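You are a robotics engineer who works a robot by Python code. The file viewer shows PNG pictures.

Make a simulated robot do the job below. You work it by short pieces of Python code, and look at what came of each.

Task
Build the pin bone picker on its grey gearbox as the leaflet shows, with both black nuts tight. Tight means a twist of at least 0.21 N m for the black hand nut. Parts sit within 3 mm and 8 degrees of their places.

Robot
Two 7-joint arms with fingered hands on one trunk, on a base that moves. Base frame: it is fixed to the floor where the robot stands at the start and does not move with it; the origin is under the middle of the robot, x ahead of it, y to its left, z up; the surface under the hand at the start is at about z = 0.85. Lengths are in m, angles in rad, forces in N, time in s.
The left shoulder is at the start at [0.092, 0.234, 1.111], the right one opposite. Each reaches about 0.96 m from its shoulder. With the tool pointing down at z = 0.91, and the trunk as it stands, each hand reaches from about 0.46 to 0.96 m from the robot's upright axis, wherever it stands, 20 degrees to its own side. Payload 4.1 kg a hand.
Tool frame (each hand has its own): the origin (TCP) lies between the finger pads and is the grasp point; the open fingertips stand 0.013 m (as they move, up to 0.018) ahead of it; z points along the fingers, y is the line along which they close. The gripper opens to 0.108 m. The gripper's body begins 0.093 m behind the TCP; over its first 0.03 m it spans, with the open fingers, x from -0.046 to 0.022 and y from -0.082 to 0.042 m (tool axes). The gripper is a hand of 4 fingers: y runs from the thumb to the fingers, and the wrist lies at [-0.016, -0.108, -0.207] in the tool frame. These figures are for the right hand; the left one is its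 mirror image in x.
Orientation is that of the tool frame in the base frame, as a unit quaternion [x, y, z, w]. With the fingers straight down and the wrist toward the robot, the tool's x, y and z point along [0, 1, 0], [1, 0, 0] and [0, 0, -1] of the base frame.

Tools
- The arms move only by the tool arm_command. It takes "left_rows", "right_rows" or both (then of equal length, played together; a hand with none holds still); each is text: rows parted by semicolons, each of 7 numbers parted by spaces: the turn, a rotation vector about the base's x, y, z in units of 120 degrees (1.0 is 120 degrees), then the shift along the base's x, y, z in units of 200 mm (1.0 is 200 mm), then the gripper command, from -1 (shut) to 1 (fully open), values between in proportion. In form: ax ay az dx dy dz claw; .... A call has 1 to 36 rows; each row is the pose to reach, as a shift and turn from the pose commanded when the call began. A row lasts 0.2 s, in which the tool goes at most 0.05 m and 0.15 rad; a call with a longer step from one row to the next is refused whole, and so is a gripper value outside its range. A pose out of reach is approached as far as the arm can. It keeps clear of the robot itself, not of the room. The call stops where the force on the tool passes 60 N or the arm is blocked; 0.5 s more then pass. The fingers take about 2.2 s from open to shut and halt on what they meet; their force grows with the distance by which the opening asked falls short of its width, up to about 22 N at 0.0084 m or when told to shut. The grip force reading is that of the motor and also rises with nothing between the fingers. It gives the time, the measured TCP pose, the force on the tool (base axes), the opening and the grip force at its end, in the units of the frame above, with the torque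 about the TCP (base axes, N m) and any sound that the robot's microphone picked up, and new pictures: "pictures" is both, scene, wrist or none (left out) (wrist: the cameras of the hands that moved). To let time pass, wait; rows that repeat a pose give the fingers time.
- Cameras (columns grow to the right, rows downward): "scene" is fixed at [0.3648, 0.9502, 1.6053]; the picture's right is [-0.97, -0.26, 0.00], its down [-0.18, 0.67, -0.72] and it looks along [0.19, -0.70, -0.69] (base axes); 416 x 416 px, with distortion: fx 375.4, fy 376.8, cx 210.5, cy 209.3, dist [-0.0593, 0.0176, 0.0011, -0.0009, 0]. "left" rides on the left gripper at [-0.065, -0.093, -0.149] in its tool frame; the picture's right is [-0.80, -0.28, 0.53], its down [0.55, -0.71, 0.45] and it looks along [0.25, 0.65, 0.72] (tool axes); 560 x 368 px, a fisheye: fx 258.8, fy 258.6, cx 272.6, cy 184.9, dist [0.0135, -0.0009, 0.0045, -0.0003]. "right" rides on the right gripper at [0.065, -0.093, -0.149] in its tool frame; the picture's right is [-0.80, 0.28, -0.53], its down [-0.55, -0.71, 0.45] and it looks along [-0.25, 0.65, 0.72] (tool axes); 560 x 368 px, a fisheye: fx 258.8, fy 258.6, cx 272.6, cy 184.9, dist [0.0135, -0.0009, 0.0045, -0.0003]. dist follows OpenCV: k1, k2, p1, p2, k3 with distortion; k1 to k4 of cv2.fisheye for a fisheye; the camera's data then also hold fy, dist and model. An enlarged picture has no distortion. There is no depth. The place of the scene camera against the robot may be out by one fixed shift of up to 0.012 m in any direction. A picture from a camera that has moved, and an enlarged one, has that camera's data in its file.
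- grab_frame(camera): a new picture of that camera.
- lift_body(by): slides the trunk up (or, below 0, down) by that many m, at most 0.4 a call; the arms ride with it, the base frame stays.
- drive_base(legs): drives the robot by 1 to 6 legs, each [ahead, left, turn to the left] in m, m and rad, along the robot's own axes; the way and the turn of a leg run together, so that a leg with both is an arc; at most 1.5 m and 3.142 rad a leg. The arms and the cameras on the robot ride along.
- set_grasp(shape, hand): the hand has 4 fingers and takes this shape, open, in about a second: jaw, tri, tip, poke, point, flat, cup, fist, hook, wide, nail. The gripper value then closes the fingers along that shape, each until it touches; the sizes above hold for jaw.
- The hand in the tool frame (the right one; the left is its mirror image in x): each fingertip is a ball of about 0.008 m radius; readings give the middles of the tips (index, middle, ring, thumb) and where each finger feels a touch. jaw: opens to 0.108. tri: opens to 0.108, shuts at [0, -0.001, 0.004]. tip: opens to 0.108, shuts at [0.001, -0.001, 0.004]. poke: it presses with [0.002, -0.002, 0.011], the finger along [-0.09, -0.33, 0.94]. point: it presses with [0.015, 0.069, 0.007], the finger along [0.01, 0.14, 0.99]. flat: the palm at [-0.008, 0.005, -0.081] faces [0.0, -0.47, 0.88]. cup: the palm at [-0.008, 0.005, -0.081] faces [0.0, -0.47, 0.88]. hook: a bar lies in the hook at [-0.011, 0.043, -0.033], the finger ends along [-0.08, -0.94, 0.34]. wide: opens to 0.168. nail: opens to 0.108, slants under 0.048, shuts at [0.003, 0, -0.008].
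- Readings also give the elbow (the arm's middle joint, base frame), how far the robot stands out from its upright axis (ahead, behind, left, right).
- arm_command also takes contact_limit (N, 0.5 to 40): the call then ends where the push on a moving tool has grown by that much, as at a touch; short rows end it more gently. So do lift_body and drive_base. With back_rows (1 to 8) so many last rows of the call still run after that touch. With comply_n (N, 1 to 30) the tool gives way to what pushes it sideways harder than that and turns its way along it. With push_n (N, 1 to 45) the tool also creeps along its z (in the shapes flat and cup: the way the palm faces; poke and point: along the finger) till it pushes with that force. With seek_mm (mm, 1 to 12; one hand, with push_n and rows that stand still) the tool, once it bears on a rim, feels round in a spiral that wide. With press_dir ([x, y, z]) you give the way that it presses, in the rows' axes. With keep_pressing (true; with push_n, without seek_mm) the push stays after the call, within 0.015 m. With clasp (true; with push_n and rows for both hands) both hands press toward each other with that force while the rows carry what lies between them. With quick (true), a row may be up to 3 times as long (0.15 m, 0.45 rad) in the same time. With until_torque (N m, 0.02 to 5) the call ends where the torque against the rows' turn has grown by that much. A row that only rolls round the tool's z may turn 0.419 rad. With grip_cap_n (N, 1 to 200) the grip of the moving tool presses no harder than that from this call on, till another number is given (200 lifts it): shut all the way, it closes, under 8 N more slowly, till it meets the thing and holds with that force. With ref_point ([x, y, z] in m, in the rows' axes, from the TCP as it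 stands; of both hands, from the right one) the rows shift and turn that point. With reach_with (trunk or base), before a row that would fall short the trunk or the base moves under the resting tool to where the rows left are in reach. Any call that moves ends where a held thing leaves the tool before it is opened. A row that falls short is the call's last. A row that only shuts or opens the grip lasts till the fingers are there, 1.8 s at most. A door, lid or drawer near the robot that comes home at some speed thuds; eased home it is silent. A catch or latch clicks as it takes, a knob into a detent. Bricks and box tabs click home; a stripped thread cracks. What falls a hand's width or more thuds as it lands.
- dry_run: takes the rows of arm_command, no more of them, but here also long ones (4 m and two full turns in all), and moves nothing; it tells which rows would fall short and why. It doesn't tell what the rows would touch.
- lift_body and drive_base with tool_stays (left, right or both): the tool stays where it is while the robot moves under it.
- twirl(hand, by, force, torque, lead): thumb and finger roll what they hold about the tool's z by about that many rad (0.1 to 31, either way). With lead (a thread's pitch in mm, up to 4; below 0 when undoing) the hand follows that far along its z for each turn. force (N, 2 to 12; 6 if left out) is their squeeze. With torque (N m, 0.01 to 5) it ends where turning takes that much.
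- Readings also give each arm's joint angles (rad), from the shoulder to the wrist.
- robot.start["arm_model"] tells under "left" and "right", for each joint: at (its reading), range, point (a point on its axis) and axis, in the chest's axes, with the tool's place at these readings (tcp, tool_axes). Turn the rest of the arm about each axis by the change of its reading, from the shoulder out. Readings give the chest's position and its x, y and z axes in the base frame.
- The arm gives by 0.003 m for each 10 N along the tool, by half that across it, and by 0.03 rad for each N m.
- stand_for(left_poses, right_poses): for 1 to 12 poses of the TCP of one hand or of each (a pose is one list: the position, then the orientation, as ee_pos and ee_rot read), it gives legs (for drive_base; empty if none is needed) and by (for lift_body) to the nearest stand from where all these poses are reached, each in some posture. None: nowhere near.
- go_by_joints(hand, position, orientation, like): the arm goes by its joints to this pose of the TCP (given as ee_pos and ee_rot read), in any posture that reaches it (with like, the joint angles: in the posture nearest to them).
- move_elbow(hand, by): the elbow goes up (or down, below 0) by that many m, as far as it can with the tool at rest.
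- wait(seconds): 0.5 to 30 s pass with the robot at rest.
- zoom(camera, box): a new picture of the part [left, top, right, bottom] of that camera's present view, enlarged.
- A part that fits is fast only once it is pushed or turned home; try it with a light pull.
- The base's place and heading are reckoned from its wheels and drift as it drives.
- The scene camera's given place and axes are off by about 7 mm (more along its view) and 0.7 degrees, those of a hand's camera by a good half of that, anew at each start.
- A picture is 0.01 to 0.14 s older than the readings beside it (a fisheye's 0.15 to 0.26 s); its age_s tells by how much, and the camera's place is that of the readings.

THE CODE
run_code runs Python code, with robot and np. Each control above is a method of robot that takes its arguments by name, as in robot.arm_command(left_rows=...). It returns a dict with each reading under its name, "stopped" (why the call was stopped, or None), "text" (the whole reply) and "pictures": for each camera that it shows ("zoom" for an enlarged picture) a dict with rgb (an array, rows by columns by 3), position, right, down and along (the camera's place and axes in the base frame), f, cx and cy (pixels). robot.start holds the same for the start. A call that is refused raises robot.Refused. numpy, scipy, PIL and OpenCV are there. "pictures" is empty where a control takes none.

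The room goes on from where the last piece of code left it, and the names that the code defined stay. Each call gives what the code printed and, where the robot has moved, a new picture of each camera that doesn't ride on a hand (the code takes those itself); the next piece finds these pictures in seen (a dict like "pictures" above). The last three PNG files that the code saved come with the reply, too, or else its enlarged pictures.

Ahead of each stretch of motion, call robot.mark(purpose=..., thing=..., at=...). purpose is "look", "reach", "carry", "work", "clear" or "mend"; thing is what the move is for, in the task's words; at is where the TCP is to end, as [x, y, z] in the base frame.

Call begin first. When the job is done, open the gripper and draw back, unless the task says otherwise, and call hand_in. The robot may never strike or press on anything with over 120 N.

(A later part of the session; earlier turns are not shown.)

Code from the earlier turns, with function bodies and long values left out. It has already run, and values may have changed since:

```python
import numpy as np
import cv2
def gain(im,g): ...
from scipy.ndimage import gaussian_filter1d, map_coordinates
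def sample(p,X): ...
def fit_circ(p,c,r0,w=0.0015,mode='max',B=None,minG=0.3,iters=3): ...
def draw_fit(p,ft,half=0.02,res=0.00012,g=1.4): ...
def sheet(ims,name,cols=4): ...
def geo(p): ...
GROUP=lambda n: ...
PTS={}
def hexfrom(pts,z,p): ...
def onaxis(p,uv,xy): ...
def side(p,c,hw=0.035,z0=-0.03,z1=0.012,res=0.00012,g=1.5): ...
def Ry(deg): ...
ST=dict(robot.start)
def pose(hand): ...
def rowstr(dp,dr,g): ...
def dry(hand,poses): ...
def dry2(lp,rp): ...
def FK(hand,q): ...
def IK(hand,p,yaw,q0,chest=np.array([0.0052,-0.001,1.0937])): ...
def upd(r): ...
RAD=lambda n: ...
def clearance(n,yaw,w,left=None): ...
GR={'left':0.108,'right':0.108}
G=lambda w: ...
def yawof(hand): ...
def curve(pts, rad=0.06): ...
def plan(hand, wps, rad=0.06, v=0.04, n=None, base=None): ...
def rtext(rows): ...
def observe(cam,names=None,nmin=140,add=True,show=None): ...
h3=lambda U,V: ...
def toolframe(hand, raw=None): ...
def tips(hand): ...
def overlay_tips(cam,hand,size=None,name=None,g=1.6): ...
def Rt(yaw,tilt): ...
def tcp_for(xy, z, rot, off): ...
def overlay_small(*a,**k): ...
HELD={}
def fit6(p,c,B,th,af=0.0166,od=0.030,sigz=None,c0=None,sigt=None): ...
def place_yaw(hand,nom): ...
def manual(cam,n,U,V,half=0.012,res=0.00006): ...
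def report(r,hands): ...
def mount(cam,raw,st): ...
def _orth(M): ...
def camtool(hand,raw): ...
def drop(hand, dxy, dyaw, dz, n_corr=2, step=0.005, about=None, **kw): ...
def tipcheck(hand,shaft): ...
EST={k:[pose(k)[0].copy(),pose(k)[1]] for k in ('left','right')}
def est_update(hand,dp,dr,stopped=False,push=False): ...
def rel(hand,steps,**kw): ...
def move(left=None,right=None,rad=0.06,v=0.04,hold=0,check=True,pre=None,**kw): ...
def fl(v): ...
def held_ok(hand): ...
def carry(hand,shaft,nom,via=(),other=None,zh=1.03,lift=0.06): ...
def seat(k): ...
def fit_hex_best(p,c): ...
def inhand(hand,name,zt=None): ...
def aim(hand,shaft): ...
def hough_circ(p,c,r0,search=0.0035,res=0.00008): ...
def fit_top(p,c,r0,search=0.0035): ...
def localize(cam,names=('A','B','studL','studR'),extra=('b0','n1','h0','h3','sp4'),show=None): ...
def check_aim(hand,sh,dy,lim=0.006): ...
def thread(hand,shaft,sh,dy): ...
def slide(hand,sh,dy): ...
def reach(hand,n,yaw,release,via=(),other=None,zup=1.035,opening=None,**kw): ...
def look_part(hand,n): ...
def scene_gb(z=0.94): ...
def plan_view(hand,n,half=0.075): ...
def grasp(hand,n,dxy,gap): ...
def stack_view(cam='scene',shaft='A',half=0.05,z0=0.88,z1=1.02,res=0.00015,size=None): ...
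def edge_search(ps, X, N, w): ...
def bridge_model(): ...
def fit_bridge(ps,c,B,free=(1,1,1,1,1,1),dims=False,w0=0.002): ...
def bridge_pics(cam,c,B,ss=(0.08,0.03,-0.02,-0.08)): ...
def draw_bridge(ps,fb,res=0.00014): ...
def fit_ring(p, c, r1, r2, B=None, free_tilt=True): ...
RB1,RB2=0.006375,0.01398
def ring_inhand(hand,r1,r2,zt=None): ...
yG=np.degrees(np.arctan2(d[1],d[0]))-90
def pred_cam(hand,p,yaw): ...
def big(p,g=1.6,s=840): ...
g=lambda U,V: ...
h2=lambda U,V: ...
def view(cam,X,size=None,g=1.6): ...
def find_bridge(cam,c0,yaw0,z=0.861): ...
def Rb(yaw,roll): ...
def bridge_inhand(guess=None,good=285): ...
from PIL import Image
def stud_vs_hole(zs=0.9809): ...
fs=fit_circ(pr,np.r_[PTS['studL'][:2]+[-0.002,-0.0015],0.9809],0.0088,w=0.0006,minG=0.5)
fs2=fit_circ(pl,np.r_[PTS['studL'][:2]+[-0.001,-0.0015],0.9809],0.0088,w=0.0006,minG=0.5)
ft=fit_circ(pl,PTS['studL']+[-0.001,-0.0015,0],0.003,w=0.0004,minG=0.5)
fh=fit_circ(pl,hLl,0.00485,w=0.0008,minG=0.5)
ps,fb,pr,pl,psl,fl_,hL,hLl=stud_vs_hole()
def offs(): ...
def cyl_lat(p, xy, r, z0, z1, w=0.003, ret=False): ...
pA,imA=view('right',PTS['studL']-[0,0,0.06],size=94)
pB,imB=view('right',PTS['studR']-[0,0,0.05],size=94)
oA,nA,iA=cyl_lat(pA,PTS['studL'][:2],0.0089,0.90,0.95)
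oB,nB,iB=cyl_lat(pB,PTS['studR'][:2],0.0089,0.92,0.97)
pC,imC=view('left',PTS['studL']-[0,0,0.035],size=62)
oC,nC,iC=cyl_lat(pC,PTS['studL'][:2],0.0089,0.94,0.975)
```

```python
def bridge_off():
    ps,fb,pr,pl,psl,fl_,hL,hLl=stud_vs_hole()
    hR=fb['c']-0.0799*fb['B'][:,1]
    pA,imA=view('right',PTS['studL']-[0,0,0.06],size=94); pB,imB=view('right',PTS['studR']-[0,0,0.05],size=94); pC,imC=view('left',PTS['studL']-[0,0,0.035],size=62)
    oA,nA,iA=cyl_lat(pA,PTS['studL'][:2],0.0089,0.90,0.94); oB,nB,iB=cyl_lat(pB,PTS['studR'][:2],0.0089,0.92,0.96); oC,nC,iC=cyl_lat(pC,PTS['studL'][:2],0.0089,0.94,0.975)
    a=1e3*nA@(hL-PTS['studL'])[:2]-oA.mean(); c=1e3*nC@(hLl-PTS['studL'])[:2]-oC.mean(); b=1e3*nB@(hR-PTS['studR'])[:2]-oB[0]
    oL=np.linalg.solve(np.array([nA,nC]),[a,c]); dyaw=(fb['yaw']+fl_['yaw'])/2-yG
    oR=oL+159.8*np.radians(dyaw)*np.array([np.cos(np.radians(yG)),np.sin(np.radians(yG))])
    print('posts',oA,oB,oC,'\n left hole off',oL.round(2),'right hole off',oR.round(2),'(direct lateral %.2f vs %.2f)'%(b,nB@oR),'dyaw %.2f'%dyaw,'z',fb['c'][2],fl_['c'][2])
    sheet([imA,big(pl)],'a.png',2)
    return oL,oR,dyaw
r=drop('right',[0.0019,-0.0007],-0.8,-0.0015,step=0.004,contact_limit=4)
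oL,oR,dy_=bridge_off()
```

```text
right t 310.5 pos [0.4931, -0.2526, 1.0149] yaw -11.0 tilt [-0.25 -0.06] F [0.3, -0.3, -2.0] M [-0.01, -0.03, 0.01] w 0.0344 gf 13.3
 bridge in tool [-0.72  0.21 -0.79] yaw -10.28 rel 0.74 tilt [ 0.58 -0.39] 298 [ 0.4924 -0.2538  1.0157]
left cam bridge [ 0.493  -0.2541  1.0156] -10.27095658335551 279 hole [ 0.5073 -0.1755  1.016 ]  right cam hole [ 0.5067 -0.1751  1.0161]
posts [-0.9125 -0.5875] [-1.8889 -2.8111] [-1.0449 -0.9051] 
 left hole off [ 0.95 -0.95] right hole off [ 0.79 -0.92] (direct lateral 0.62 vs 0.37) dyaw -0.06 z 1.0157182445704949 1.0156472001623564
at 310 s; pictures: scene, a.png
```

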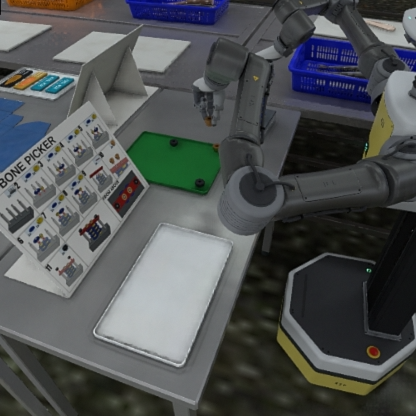

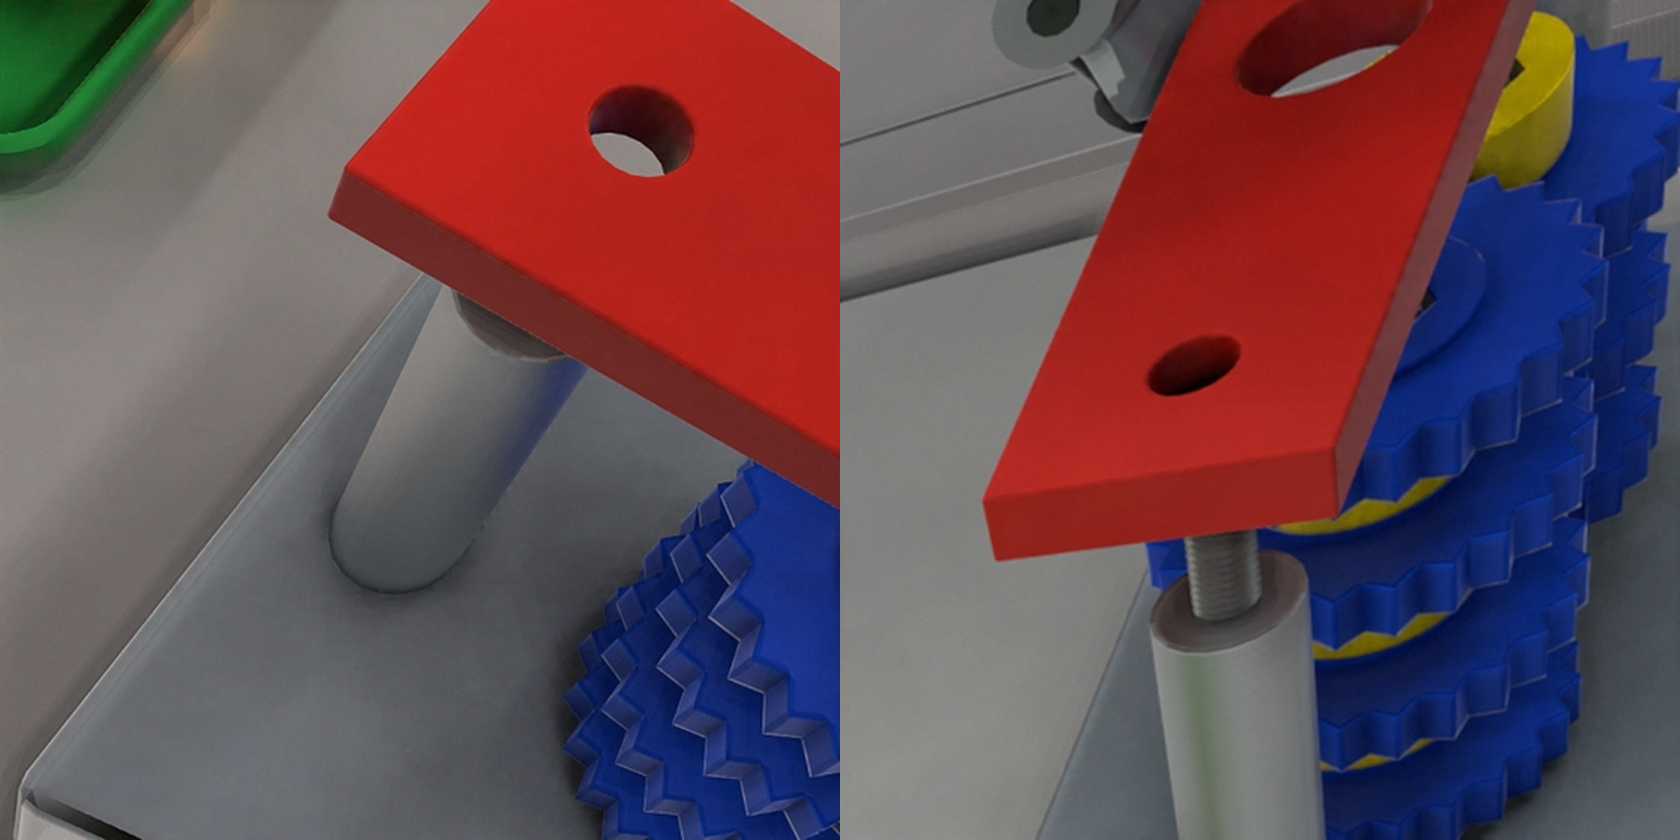

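```python
r=drop('right',[-0.0003,0.0004],0.0,-0.008,step=0.003,contact_limit=4)
oL,oR,dy_=bridge_off()
```

```text
right t 311.6 pos [0.4926, -0.2515, 1.0058] yaw -10.9 tilt [-0.25 -0.06] F [0.0, -0.9, -2.6] M [-0.01, -0.01, -0.04] w 0.0344 gf 13.8
 bridge in tool [-0.71  0.21 -0.8 ] yaw -10.23 rel 0.74 tilt [ 0.62 -0.41] 298 [ 0.4931 -0.2511  1.0065]
left cam bridge [ 0.4923 -0.253   1.0073] -10.257384842924823 298 hole [ 0.5065 -0.1744  1.0077]  right cam hole [ 0.5073 -0.1725  1.0069]
posts [1.0879 1.2121] [ 0.0608 -0.3608] [-1.0449 -0.8551] 
 left hole off [ 0.22 -0.12] right hole off [ 0.14 -0.1 ] (direct lateral 0.37 vs 0.09) dyaw -0.03 z 1.0065009530058637 1.0072972201831905
at 312 s; pictures: scene, a.png
```

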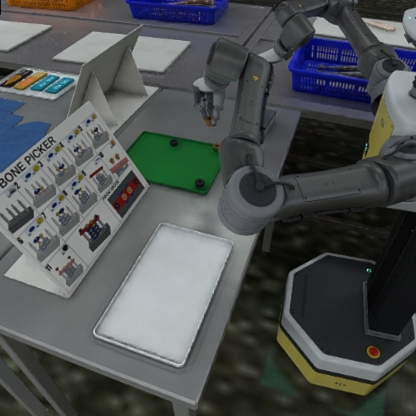

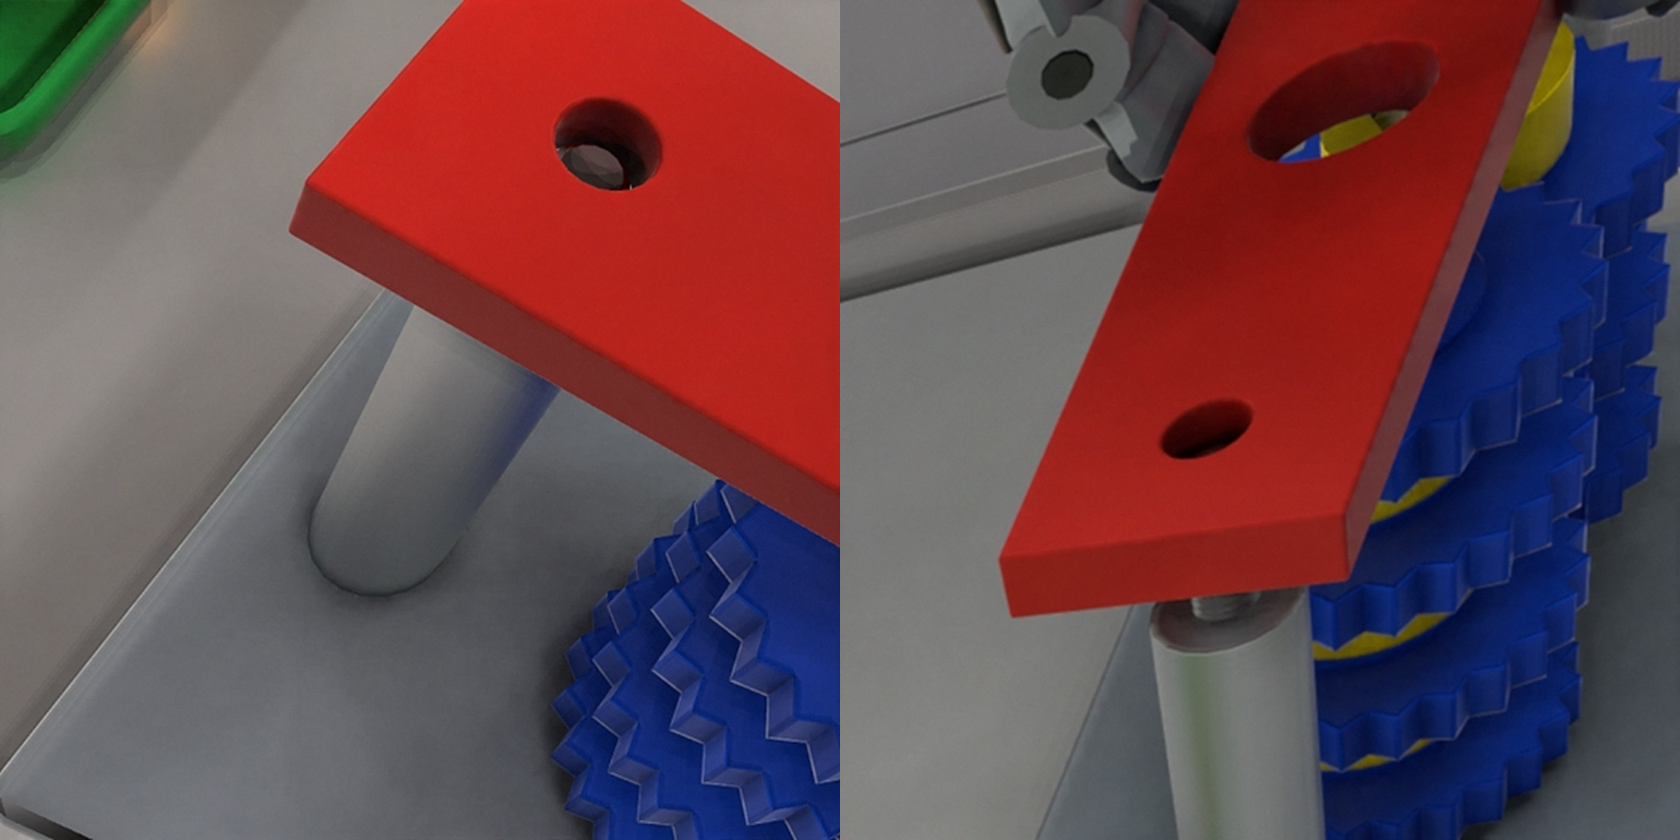

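```python
r=drop('right',[0,0],0.0,-0.018,step=0.003,contact_limit=5)
print(r['stopped'],ST['right_touch'])
oL,oR,dy_=bridge_off()
```

```text
right t 313.3 pos [0.4942, -0.2523, 0.9893] yaw -10.9 tilt [-0.09 -0.07] F [0.4, 0.8, -0.4] M [0.02, -0.02, 0.07] w 0.0346 gf 13.7
None [[0.0094, 0.0188, 0.0042], [-0.0093, 0.0198, 0.0043], None, [-0.0005, -0.0184, 0.003]]
 bridge in tool [-0.61  0.14 -1.15] yaw -10.19 rel 0.78 tilt [ 0.28 -0.08] 285 [ 0.4931 -0.252   0.9908]
left cam bridge [ 0.4924 -0.2527  0.9907] -10.226481666393683 279 hole [ 0.5066 -0.1741  0.9908]  right cam hole [ 0.5072 -0.1734  0.9908]
posts [-0.4623 -0.3377] [-0.5391  0.3391] [-1.0949 -0.9051] 
 left hole off [0.3  0.58] right hole off [0.31 0.58] (direct lateral 0.67 vs 0.51) dyaw 0.00 z 0.9907625673528313 0.9907116930504469
at 313 s; pictures: scene, a.png
```

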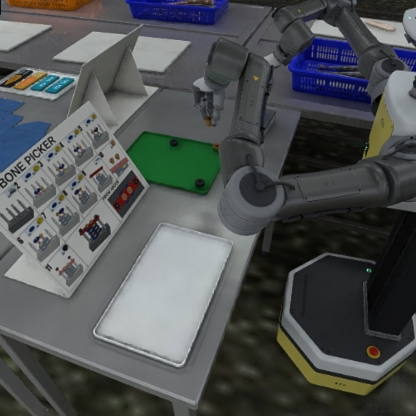

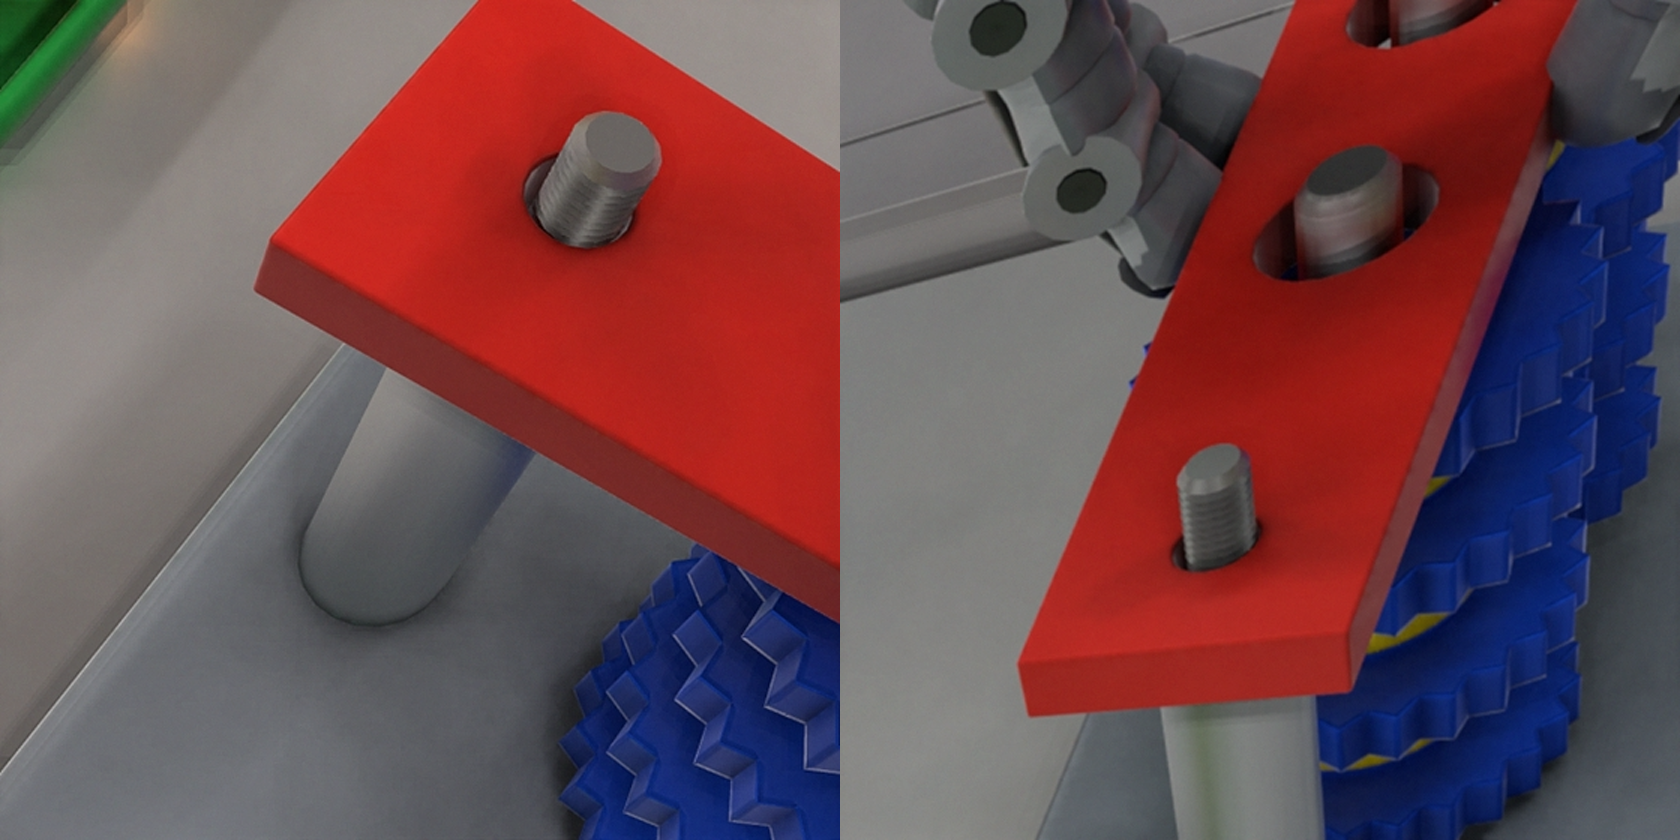

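```python
def rel3(name,rt,rh,zb=0.9908,s=None):
    # top of stud/shaft and the bridge hole round it, by both hand cameras
    out={}; ims=[]
    for cam in ('left','right'):
        p,_=view(cam,PTS[name]-[0,0,0.005],size=62 if cam=='left' else 94)
        ft=fit_top(p,PTS[name],rt,search=0.003); fh=fit_top(p,np.r_[PTS[name][:2],zb],rh,search=0.003)
        if ft is None or fh is None: continue
        d=(PTS[name]-p['position'])[:2]; n=np.array([-d[1],d[0]])/np.linalg.norm(d); out[cam]=(n,(fh['c']-ft['c'])[:2]*1e3)
        print(name,cam,'hole-top',out[cam][1].round(2),'d',round(ft['d']*1e3,2),round(fh['d']*1e3,2),ft['n'],fh['n'])
        ims+=[draw_fit(p,ft,0.014,0.00008),draw_fit(p,fh,0.014,0.00008)]
    if len(out)==2: print('  both',np.linalg.solve(np.array([v[0] for v in out.values()]),[v[0]@v[1] for v in out.values()]).round(2))
    return ims
ims=rel3('studL',0.00297,0.00485)+rel3('A',0.00445,0.0104)
sheet(ims,'a.png',4)
# thread pitch
for cam in ('left','right'):
    p,_=view(cam,PTS['studL']-[0,0,0.006],size=62 if cam=='left' else 62)
    ft=fit_top(p,PTS['studL'],0.00297,search=0.003); d=(ft['c']-p['position'])[:2]; d/=np.linalg.norm(d); a0=np.arctan2(-d[1],-d[0])
    zs=np.arange(1.0029,0.990,-0.00004); an=a0+np.radians(np.linspace(-70,70,240))
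    X=np.stack([ft['c'][0]+0.004*np.cos(an)[None]+0*zs[:,None],ft['c'][1]+0.004*np.sin(an)[None]+0*zs[:,None],zs[:,None]+0*an[None]],-1)
    I,_=sample(p,X); g=I.mean(2); g=g-gaussian_filter1d(g,30,axis=0)
    seg=g[50:290]; F=np.abs(np.fft.rfft(seg*np.hanning(len(seg))[:,None],4096,axis=0)).mean(1); fr_=np.fft.rfftfreq(4096,0.04); m=(fr_>0.4)&(fr_<2.5)
    print(cam,'pitch',1/fr_[m][F[m].argmax()])
    Image.fromarray(cv2.resize(np.clip(128+g*8,0,255).astype(np.uint8),None,fx=2,fy=2)).save('b.png' if cam=='left' else 'c.png')
```

```text
studL left hole-top [0.72 0.24] d 6.02 9.69 177 158
studL right hole-top [0.43 0.43] d 5.99 9.62 175 154
  both [0.69 0.4 ]
A left hole-top [ 0.64 -0.14] d 8.83 20.91 180 176
A right hole-top [0.8  0.36] d 8.93 20.9 171 179
  both [0.59 0.53]
left pitch 1.2506870229007634
right pitch 1.2412121212121212
at 313 s; pictures: a.png, b.png, c.png
```

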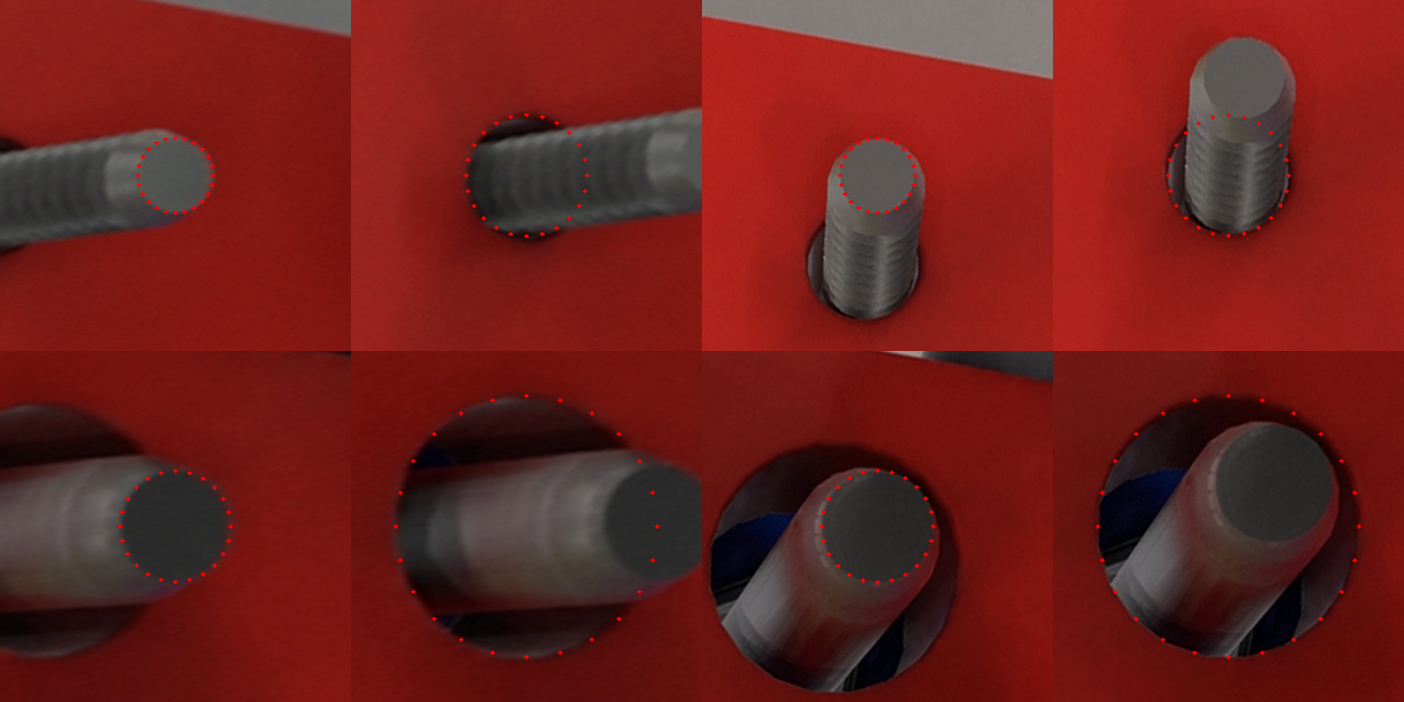

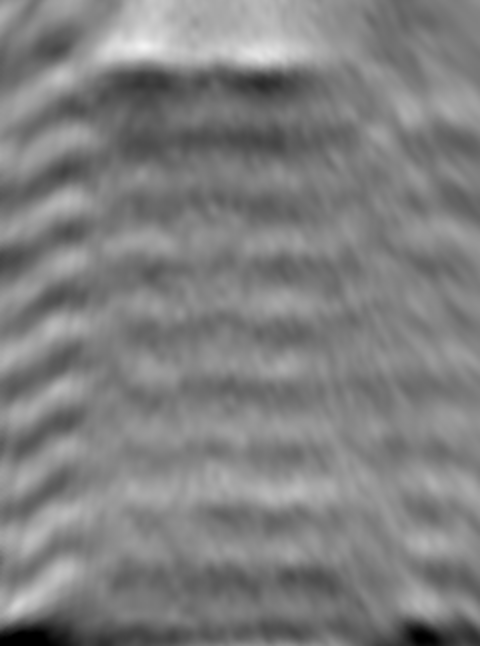

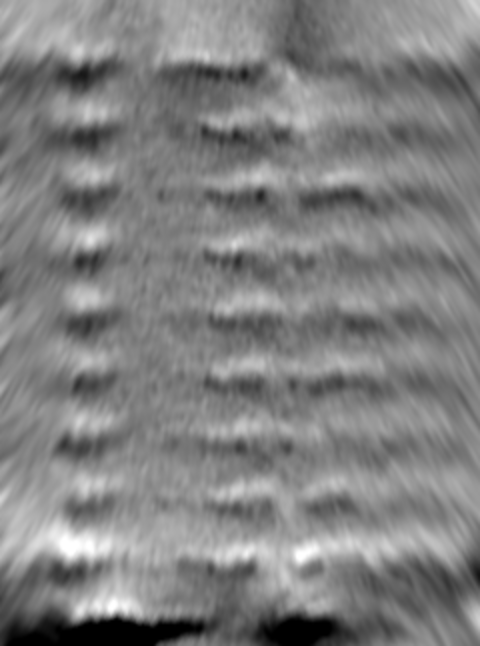

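```python
r=rel('right',[([-0.0005,-0.0003,0],None,None)])
ims=rel3('studL',0.00297,0.00485)+rel3('A',0.00445,0.0104)
ps,fb=bridge_inhand()
print(ST['left_width'],ST['left_grasp_force'])
```

```text
right t 314.0 pos [0.4922, -0.2529, 0.989] yaw -10.9 tilt [-0.09 -0.07] F [0.8, 0.5, 1.7] M [0.0, -0.06, 0.0] w 0.0345 gf 14.2
studL left hole-top [-0.16 -0.68] d 6.0 9.71 172 159
studL right hole-top [ 0.29 -0.68] d 6.03 9.66 176 135
  both [-0.16 -0.64]
A left hole-top [-0.04 -0.96] d 8.84 20.92 178 174
A right hole-top [ 0.16 -0.37] d 8.98 21.0 172 179
  both [-0.11 -0.17]
 bridge in tool [-0.78  0.26 -1.24] yaw -10.44 rel 0.51 tilt [ 0.22 -0.14] 282 [ 0.4913 -0.2531  0.9915]
0.0202 3.5
at 314 s; pictures: scene, 1295_zoom.png, 1296_zoom.png, 1297_zoom.png
```

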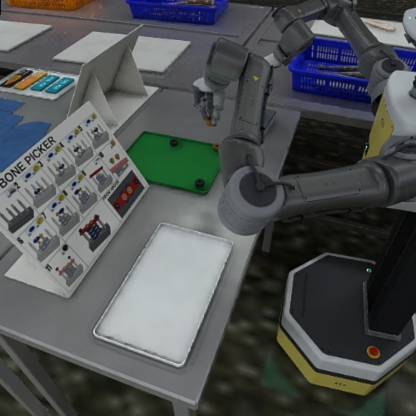

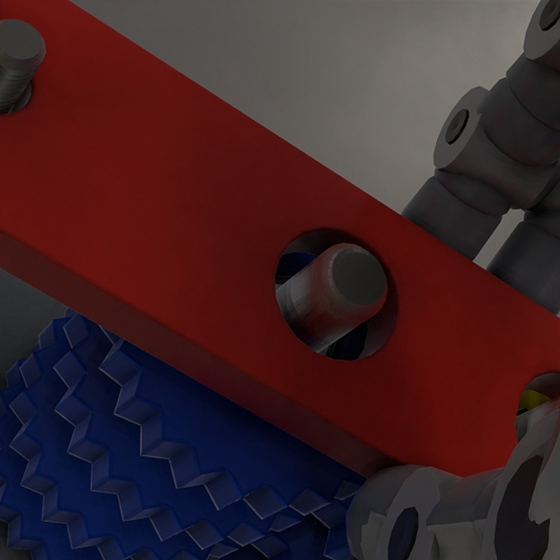

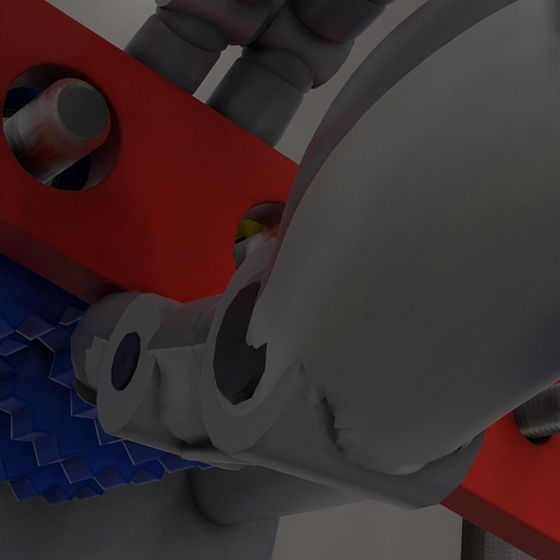

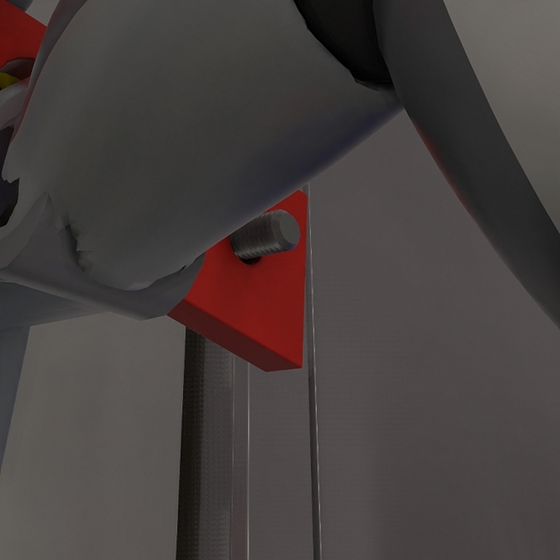

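```python
robot.mark(purpose='clear',thing='red bridge',at=[0.71,-0.46,1.03])
Z3=np.zeros(3)
r=upd(robot.arm_command(left_rows=rtext([(Z3,Z3,0.0158)]),right_rows=rtext([(Z3,Z3,0.047)]))); GR['left']=0.0158; GR['right']=0.047
report(r,['left','right']); print(ST['left_fingertips'],ST['left_touch'],ST['right_touch'])
p,f1=ring_inhand('left',RB1,RB2)
ims=rel3('studL',0.00297,0.00485)+rel3('A',0.00445,0.0104)+rel3('B',0.00445,0.0104)
sheet([big(p)],'a.png',1)
```

```text
left t 316.3 pos [0.579, 0.06, 1.0618] yaw -49.9 tilt [-0.04  0.11] F [0.8, 0.0, -0.1] M [0.03, -0.02, -0.01] w 0.0193 gf 7.8
right t 316.3 pos [0.492, -0.2528, 0.989] yaw -11.0 tilt [-0.16  0.02] F [-0.5, -0.3, 0.5] M [-0.01, -0.03, 0.02] w 0.0474 gf 0.0
[[-0.0101, 0.0148, 0.0045], [0.0101, 0.02, 0.0043], [0.0275, -0.0048, -0.071], [0.0003, -0.0169, 0.0032]] [[-0.0053, 0.0109, 0.0039], [0.0091, 0.0144, 0.0043], None, [0.0016, -0.0108, 0.0033]] [[0.009, 0.0188, 0.0039], [-0.0091, 0.0198, 0.0044], None, [-0.0016, -0.0191, 0.0024]]
 ring in tool [4.77 2.21 0.26] plane [4.87 2.32 0.46] d 12.75 tilt [ 0.2 -0.4] 218 bias -0.00
studL left hole-top [ 0.27 -0.63] d 6.0 9.67 174 165
studL right hole-top [ 0.03 -0.93] d 6.03 9.71 161 148
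  both [ 0.32 -0.95]
A left hole-top [-0.27 -0.93] d 8.83 20.92 180 173
A right hole-top [-0.27 -0.66] d 8.96 20.98 168 180
  both [-0.29 -0.64]
B left hole-top [-0.48 -0.9 ] d 8.88 20.86 180 172
B right hole-top [ 0.65 -0.03] d 9.0 20.75 126 141
  both [-0.63  1.71]
at 316 s; pictures: scene, a.png
```

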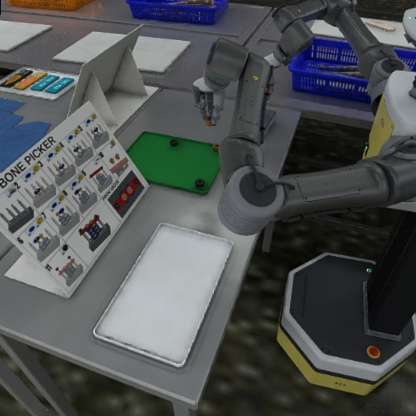

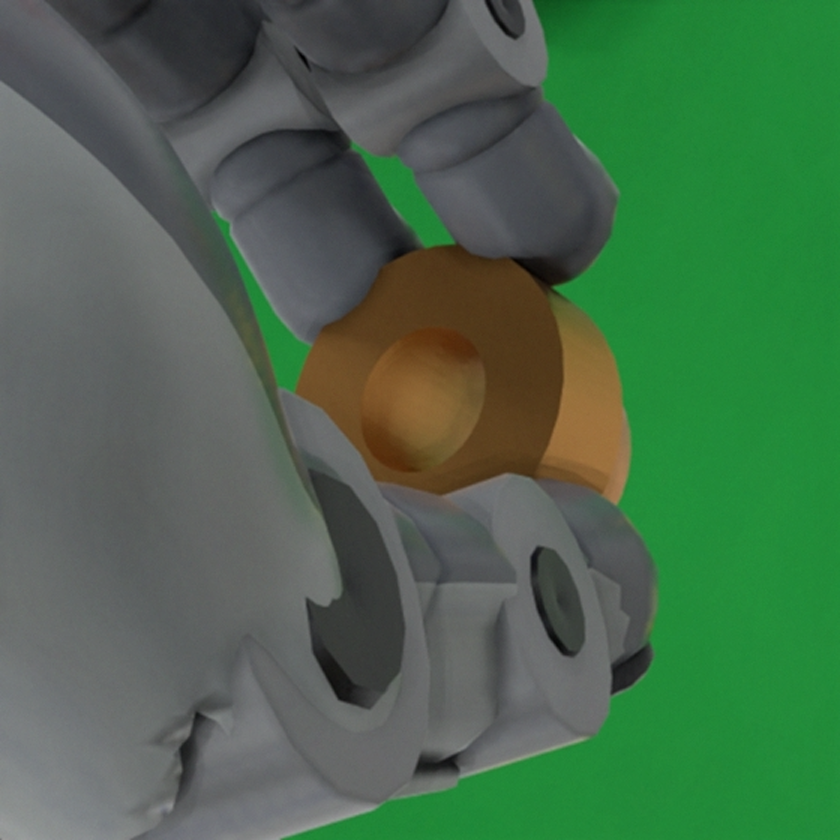

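```python
for k in ('left_touch','right_touch'): ST.pop(k,None)
yawL=-40.0
pL=tcp_for(PTS['A'],1.030,Ry(yawL),HELD['left']['c'])
robot.mark(purpose='carry',thing='brown bush',at=fl(np.r_[pL[:2],1.003]))
pR=EST['right'][0]
r=move(left=[(np.r_[pL[:2]+[0.012,0.05],1.055],yawL,None),(pL,yawL,None)],right=[(np.r_[pR[:2],1.05],-11,None),(np.array([0.71,-0.46,1.04]),-15,0.042)],rad=0.025)
p,f1=ring_inhand('left',RB1,RB2)
dt=localize('left')
print(ST.get('left_touch'))
raw=robot.grab_frame(camera='left')['pictures']['left']
sheet([big(p),view('left',PTS['A']+[0,0,0.01],size=150)[1]],'a.png',2)
```

```text
left t 319.1 pos [0.4909, -0.2327, 1.03] yaw -40.1 tilt [0. 0.] F [-1.1, 0.3, -1.8] M [0.03, 0.03, 0.0] w 0.0191 gf 8.5
right t 319.1 pos [0.7105, -0.4641, 1.0401] yaw -14.9 tilt [0. 0.] F [-0.2, 0.1, 0.1] M [-0.01, -0.02, 0.0] w 0.0424 gf 0.1
   err mm [-1.4 -0.4  0. ] rows 11
   err mm [ 0.5 -4.1  0.1] rows 11
 ring in tool [4.95 2.39 0.22] plane [5.   2.43 0.26] d 12.76 tilt [-0.3 -1.9] 228 bias -0.00
  localize [-0.01 -0.6   0.1 ] [('B', 0.31, 0.6899999976158142), ('studL', 0.14, 0.6899999976158142), ('studR', 0.2, 0.5899999737739563), ('b0', 0.57, 0.7900000214576721)]
[[-0.006, 0.0114, 0.0039], [0.0078, 0.0146, 0.0038], None, [0.0017, -0.0107, 0.003]]
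at 319 s; pictures: scene, a.png
```

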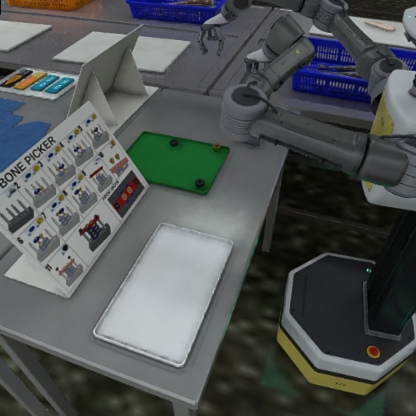

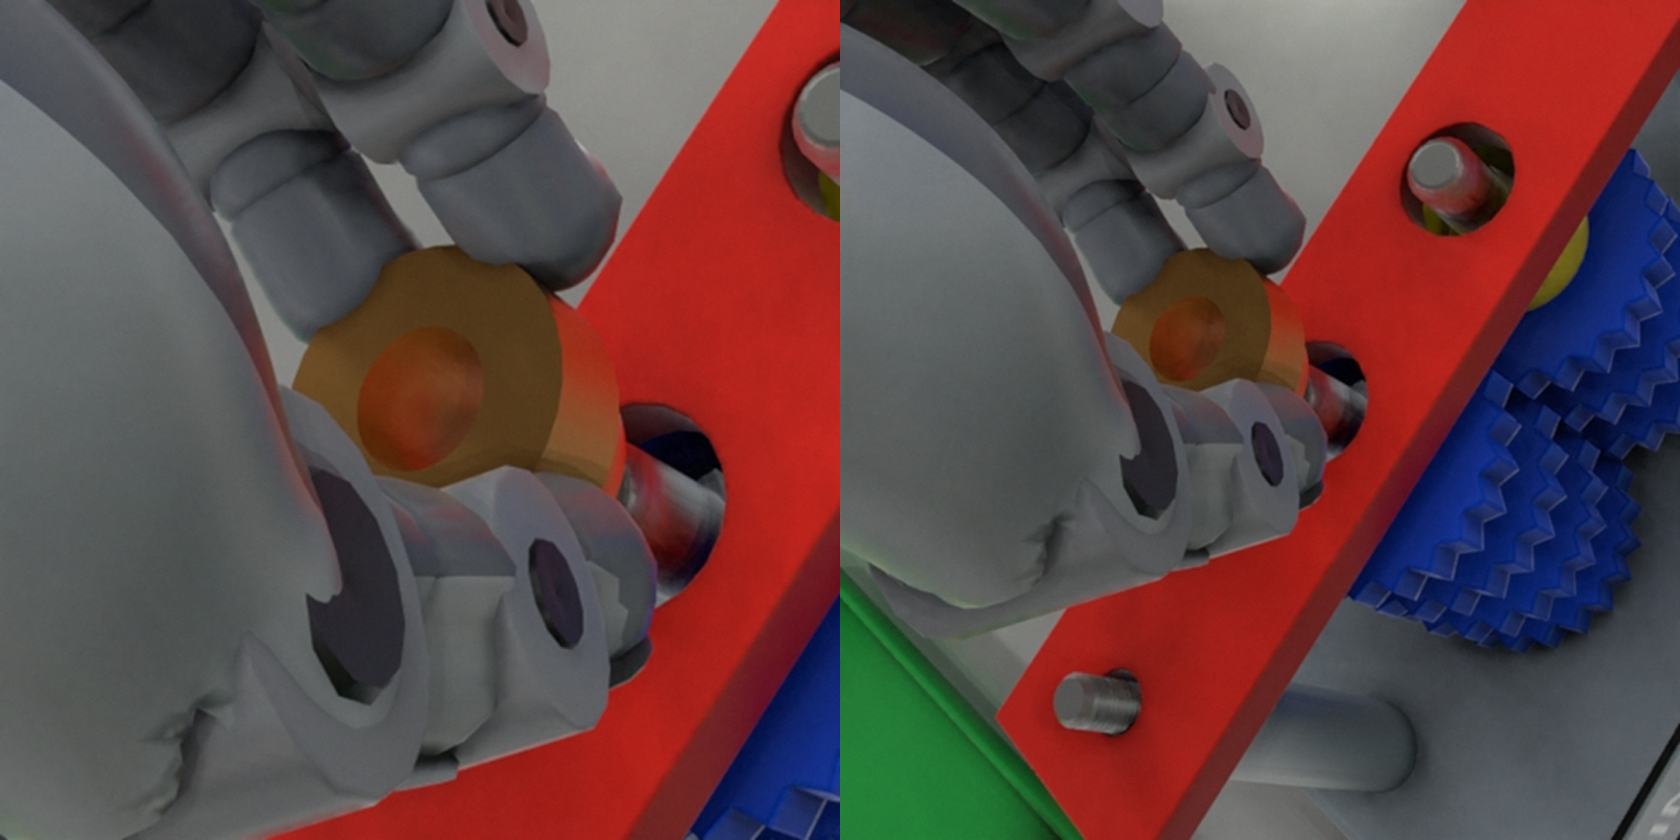

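```python
def hole_off(cam,names,zb=0.9906):
    out={}
    for name in names:
        rt,rh=(0.00297,0.00485) if name.startswith('stud') else (0.00445,0.01045)
        p,_=view(cam,PTS[name]-[0,0,0.005],size=94)
        ft=fit_top(p,PTS[name],rt,search=0.003); fh=fit_top(p,np.r_[PTS[name][:2],zb],rh,search=0.003)
        if ft is None or fh is None: continue
        d=(PTS[name]-p['position']); out[name]=(ft['c'],fh['c'])
        print(name,'top-nominal',((ft['c']-PTS[name])[:2]*1e3).round(2),'hole-top',((fh['c']-ft['c'])[:2]*1e3).round(2),'slope',(d[:2]/-d[2]).round(2),'d',round(ft['d']*1e3,2),round(fh['d']*1e3,2),ft['n'],fh['n'])
    return out
ho=hole_off('left',['studL','A','B','studR'])
H=HELD['left']; print(H['world'],H['tilt'],(PTS['A']+dt-H['world'])*1e3)
```

```text
studL top-nominal [-0.24 -0.61] hole-top [-0.11 -0.04] slope [0.74 0.29] d 5.97 9.48 170 157
A top-nominal [0.72 0.83] hole-top [-1.2  -2.24] slope [ 0.67 -0.03] d 8.82 20.78 144 148
B top-nominal [ 0.33 -0.88] hole-top [-1.   -0.47] slope [ 0.62 -0.28] d 8.9 21.0 147 180
studR top-nominal [-0.19 -0.72] hole-top [-0.76 -0.71] slope [ 0.58 -0.61] d 6.05 9.9 169 170
[ 0.4952 -0.2307  1.0301] [-0.2624 -1.8894] [  1.8984   0.0791 -31.9219]
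at 319 s; pictures: 1332_zoom.png, 1334_zoom.png, 1336_zoom.png
```

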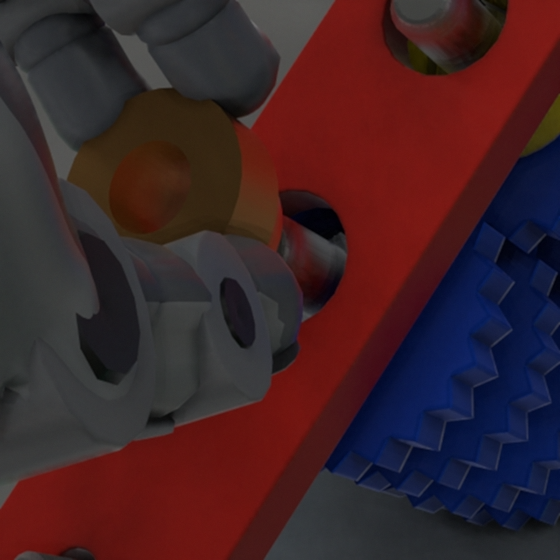

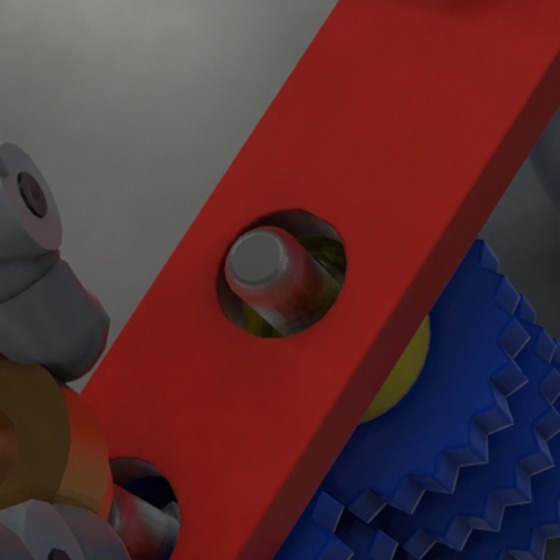

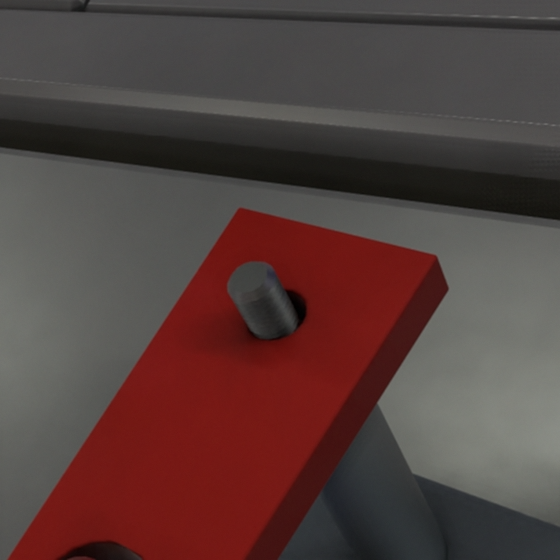

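```python
def bush_aim(hand,shaft,other):
    p,f1=ring_inhand(hand,RB1,RB2); dt=localize(hand,names=('studL','studR',other),extra=()); H=HELD[hand]
    sh=(PTS[shaft]+dt-H['world']); print('  shift to shaft axis',(sh*1e3).round(2),'top z',H['world'][2]-dt[2])
    return p,sh
r=drop('left',[0.0011,-0.00075],0,-0.0095,step=0.004,contact_limit=4)
p,sh=bush_aim('left','A','B')
sheet([big(p)],'a.png',1)
```

```text
left t 320.2 pos [0.4908, -0.2356, 1.021] yaw -40.1 tilt [-0.06 -0.15] F [-0.1, 0.5, -1.1] M [0.01, -0.03, -0.02] w 0.02 gf 11.3
 ring in tool [ 4.65  2.48 -0.09] plane [4.81 2.68 0.22] d 12.78 tilt [ 0.  -2.3] 226 bias -0.01
  localize [-1.38 -0.59  0.8 ] [('studL', 0.15, 0.7099999785423279), ('studR', 0.21, 0.6499999761581421), ('B', 0.32, 0.6600000262260437)]
  shift to shaft axis [  0.61   2.09 -22.74] top z 1.0207886842090443
at 320 s; pictures: scene, a.png
```

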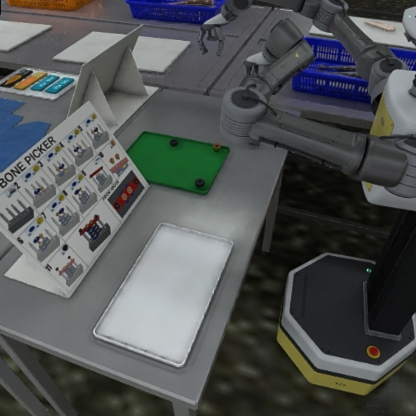

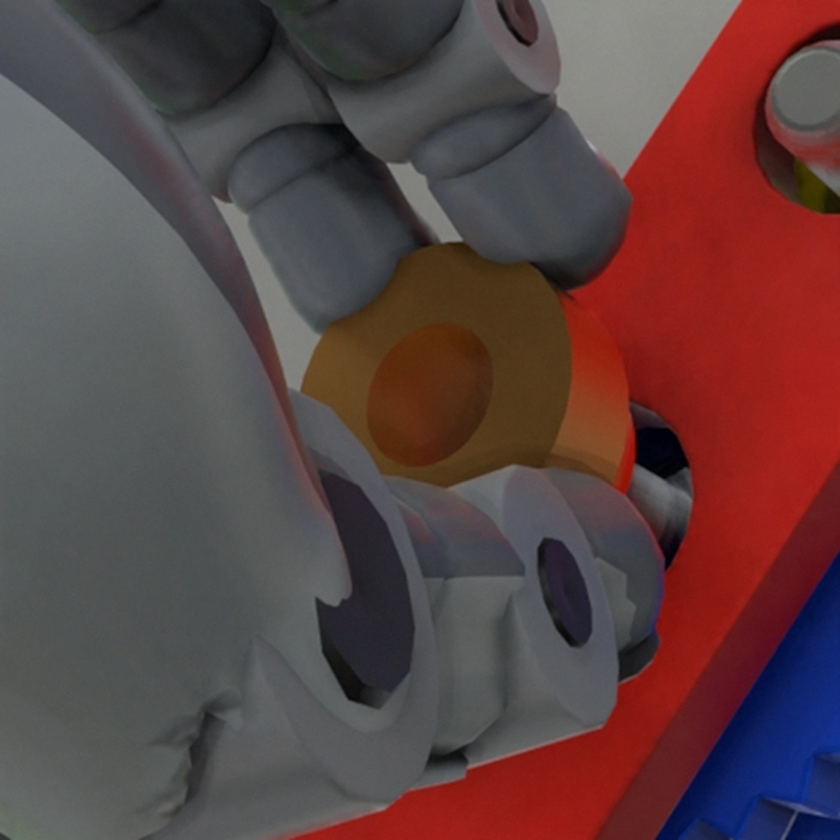

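```python
r=drop('left',[0.0002,0.0005],0,-0.008,step=0.003,contact_limit=4)
p,sh=bush_aim('left','A','B')
sheet([big(p)],'a.png',1)
```

```text
left t 321.3 pos [0.4921, -0.2335, 1.0119] yaw -40.1 tilt [-0.06 -0.15] F [-0.3, 0.1, -0.4] M [-0.01, -0.01, 0.01] w 0.0201 gf 10.9
 ring in tool [ 4.74  2.75 -0.08] plane [ 4.74  2.73 -0.09] d 12.76 tilt [-0.4 -3. ] 235 bias -0.01
  localize [-0.78 -0.44  0.05] [('studL', 0.11, 0.6700000166893005), ('studR', 0.21, 0.6399999856948853), ('B', 0.28, 0.6700000166893005)]
  shift to shaft axis [  0.13   0.88 -14.59] top z 1.0126293757557243
at 321 s; pictures: scene, a.png
```

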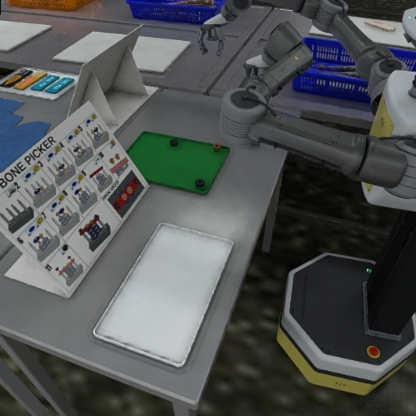

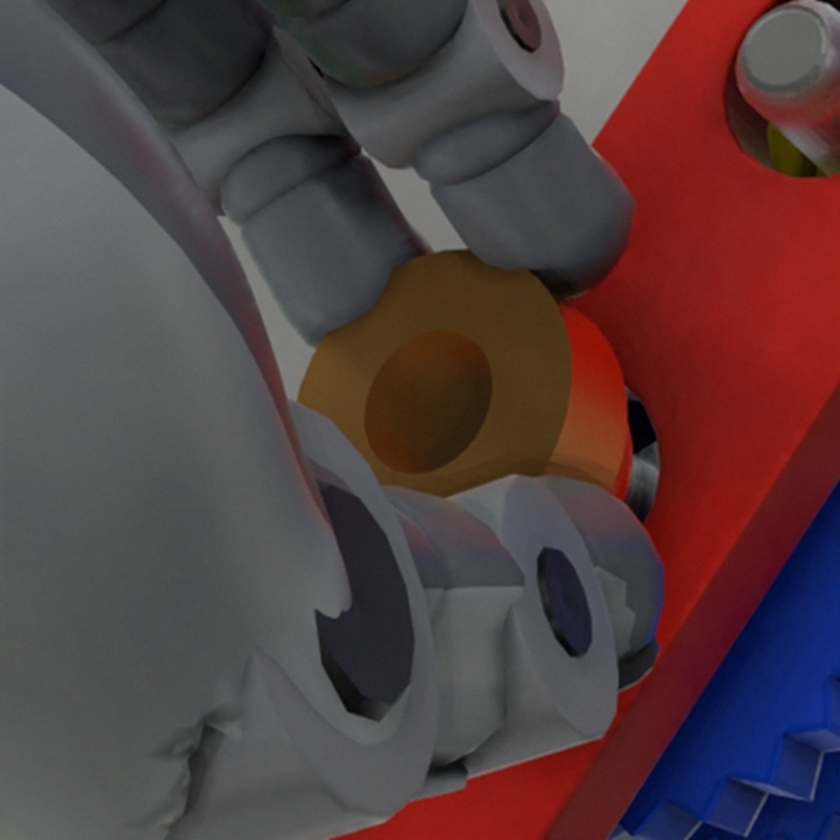

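```python
st=[]
for k,dz in enumerate([-0.0007,-0.0015,-0.0035,-0.006,-0.0085,-0.011]):
    f_=min(1,(k+1)/2); st.append(([-0.0001*f_,0.0001*f_,dz],[np.radians(-2.0)*f_,0,0],None))
r=rel('left',st,contact_limit=4)
print(r['stopped'],r.get('left_touch'))
p,sh=bush_aim('left','A','B')
sheet([big(p)],'a.png',1)
```

```text
left t 323.0 pos [0.492, -0.2325, 1.0032] yaw -40.1 tilt [-0.  -1.9] F [-0.9, 0.5, 2.1] M [0.04, 0.0, -0.01] w 0.0197 gf 11.2
None [[-0.0048, 0.0103, 0.0061], [0.0081, 0.0157, 0.0041], None, [0.0012, -0.0129, 0.0047]]
 ring in tool [ 4.95  2.29 -0.15] plane [ 4.99  2.38 -0.09] d 12.83 tilt [-0.3 -1.9] 179 bias 0.00
  localize [-1.39 -1.    0.31] [('studL', 0.17, 0.6899999976158142), ('studR', 0.28, 0.5799999833106995), ('B', 0.37, 0.6399999856948853)]
  shift to shaft axis [-0.67  0.65 -4.84] top z 1.002882139642207
at 323 s; pictures: scene, a.png
```

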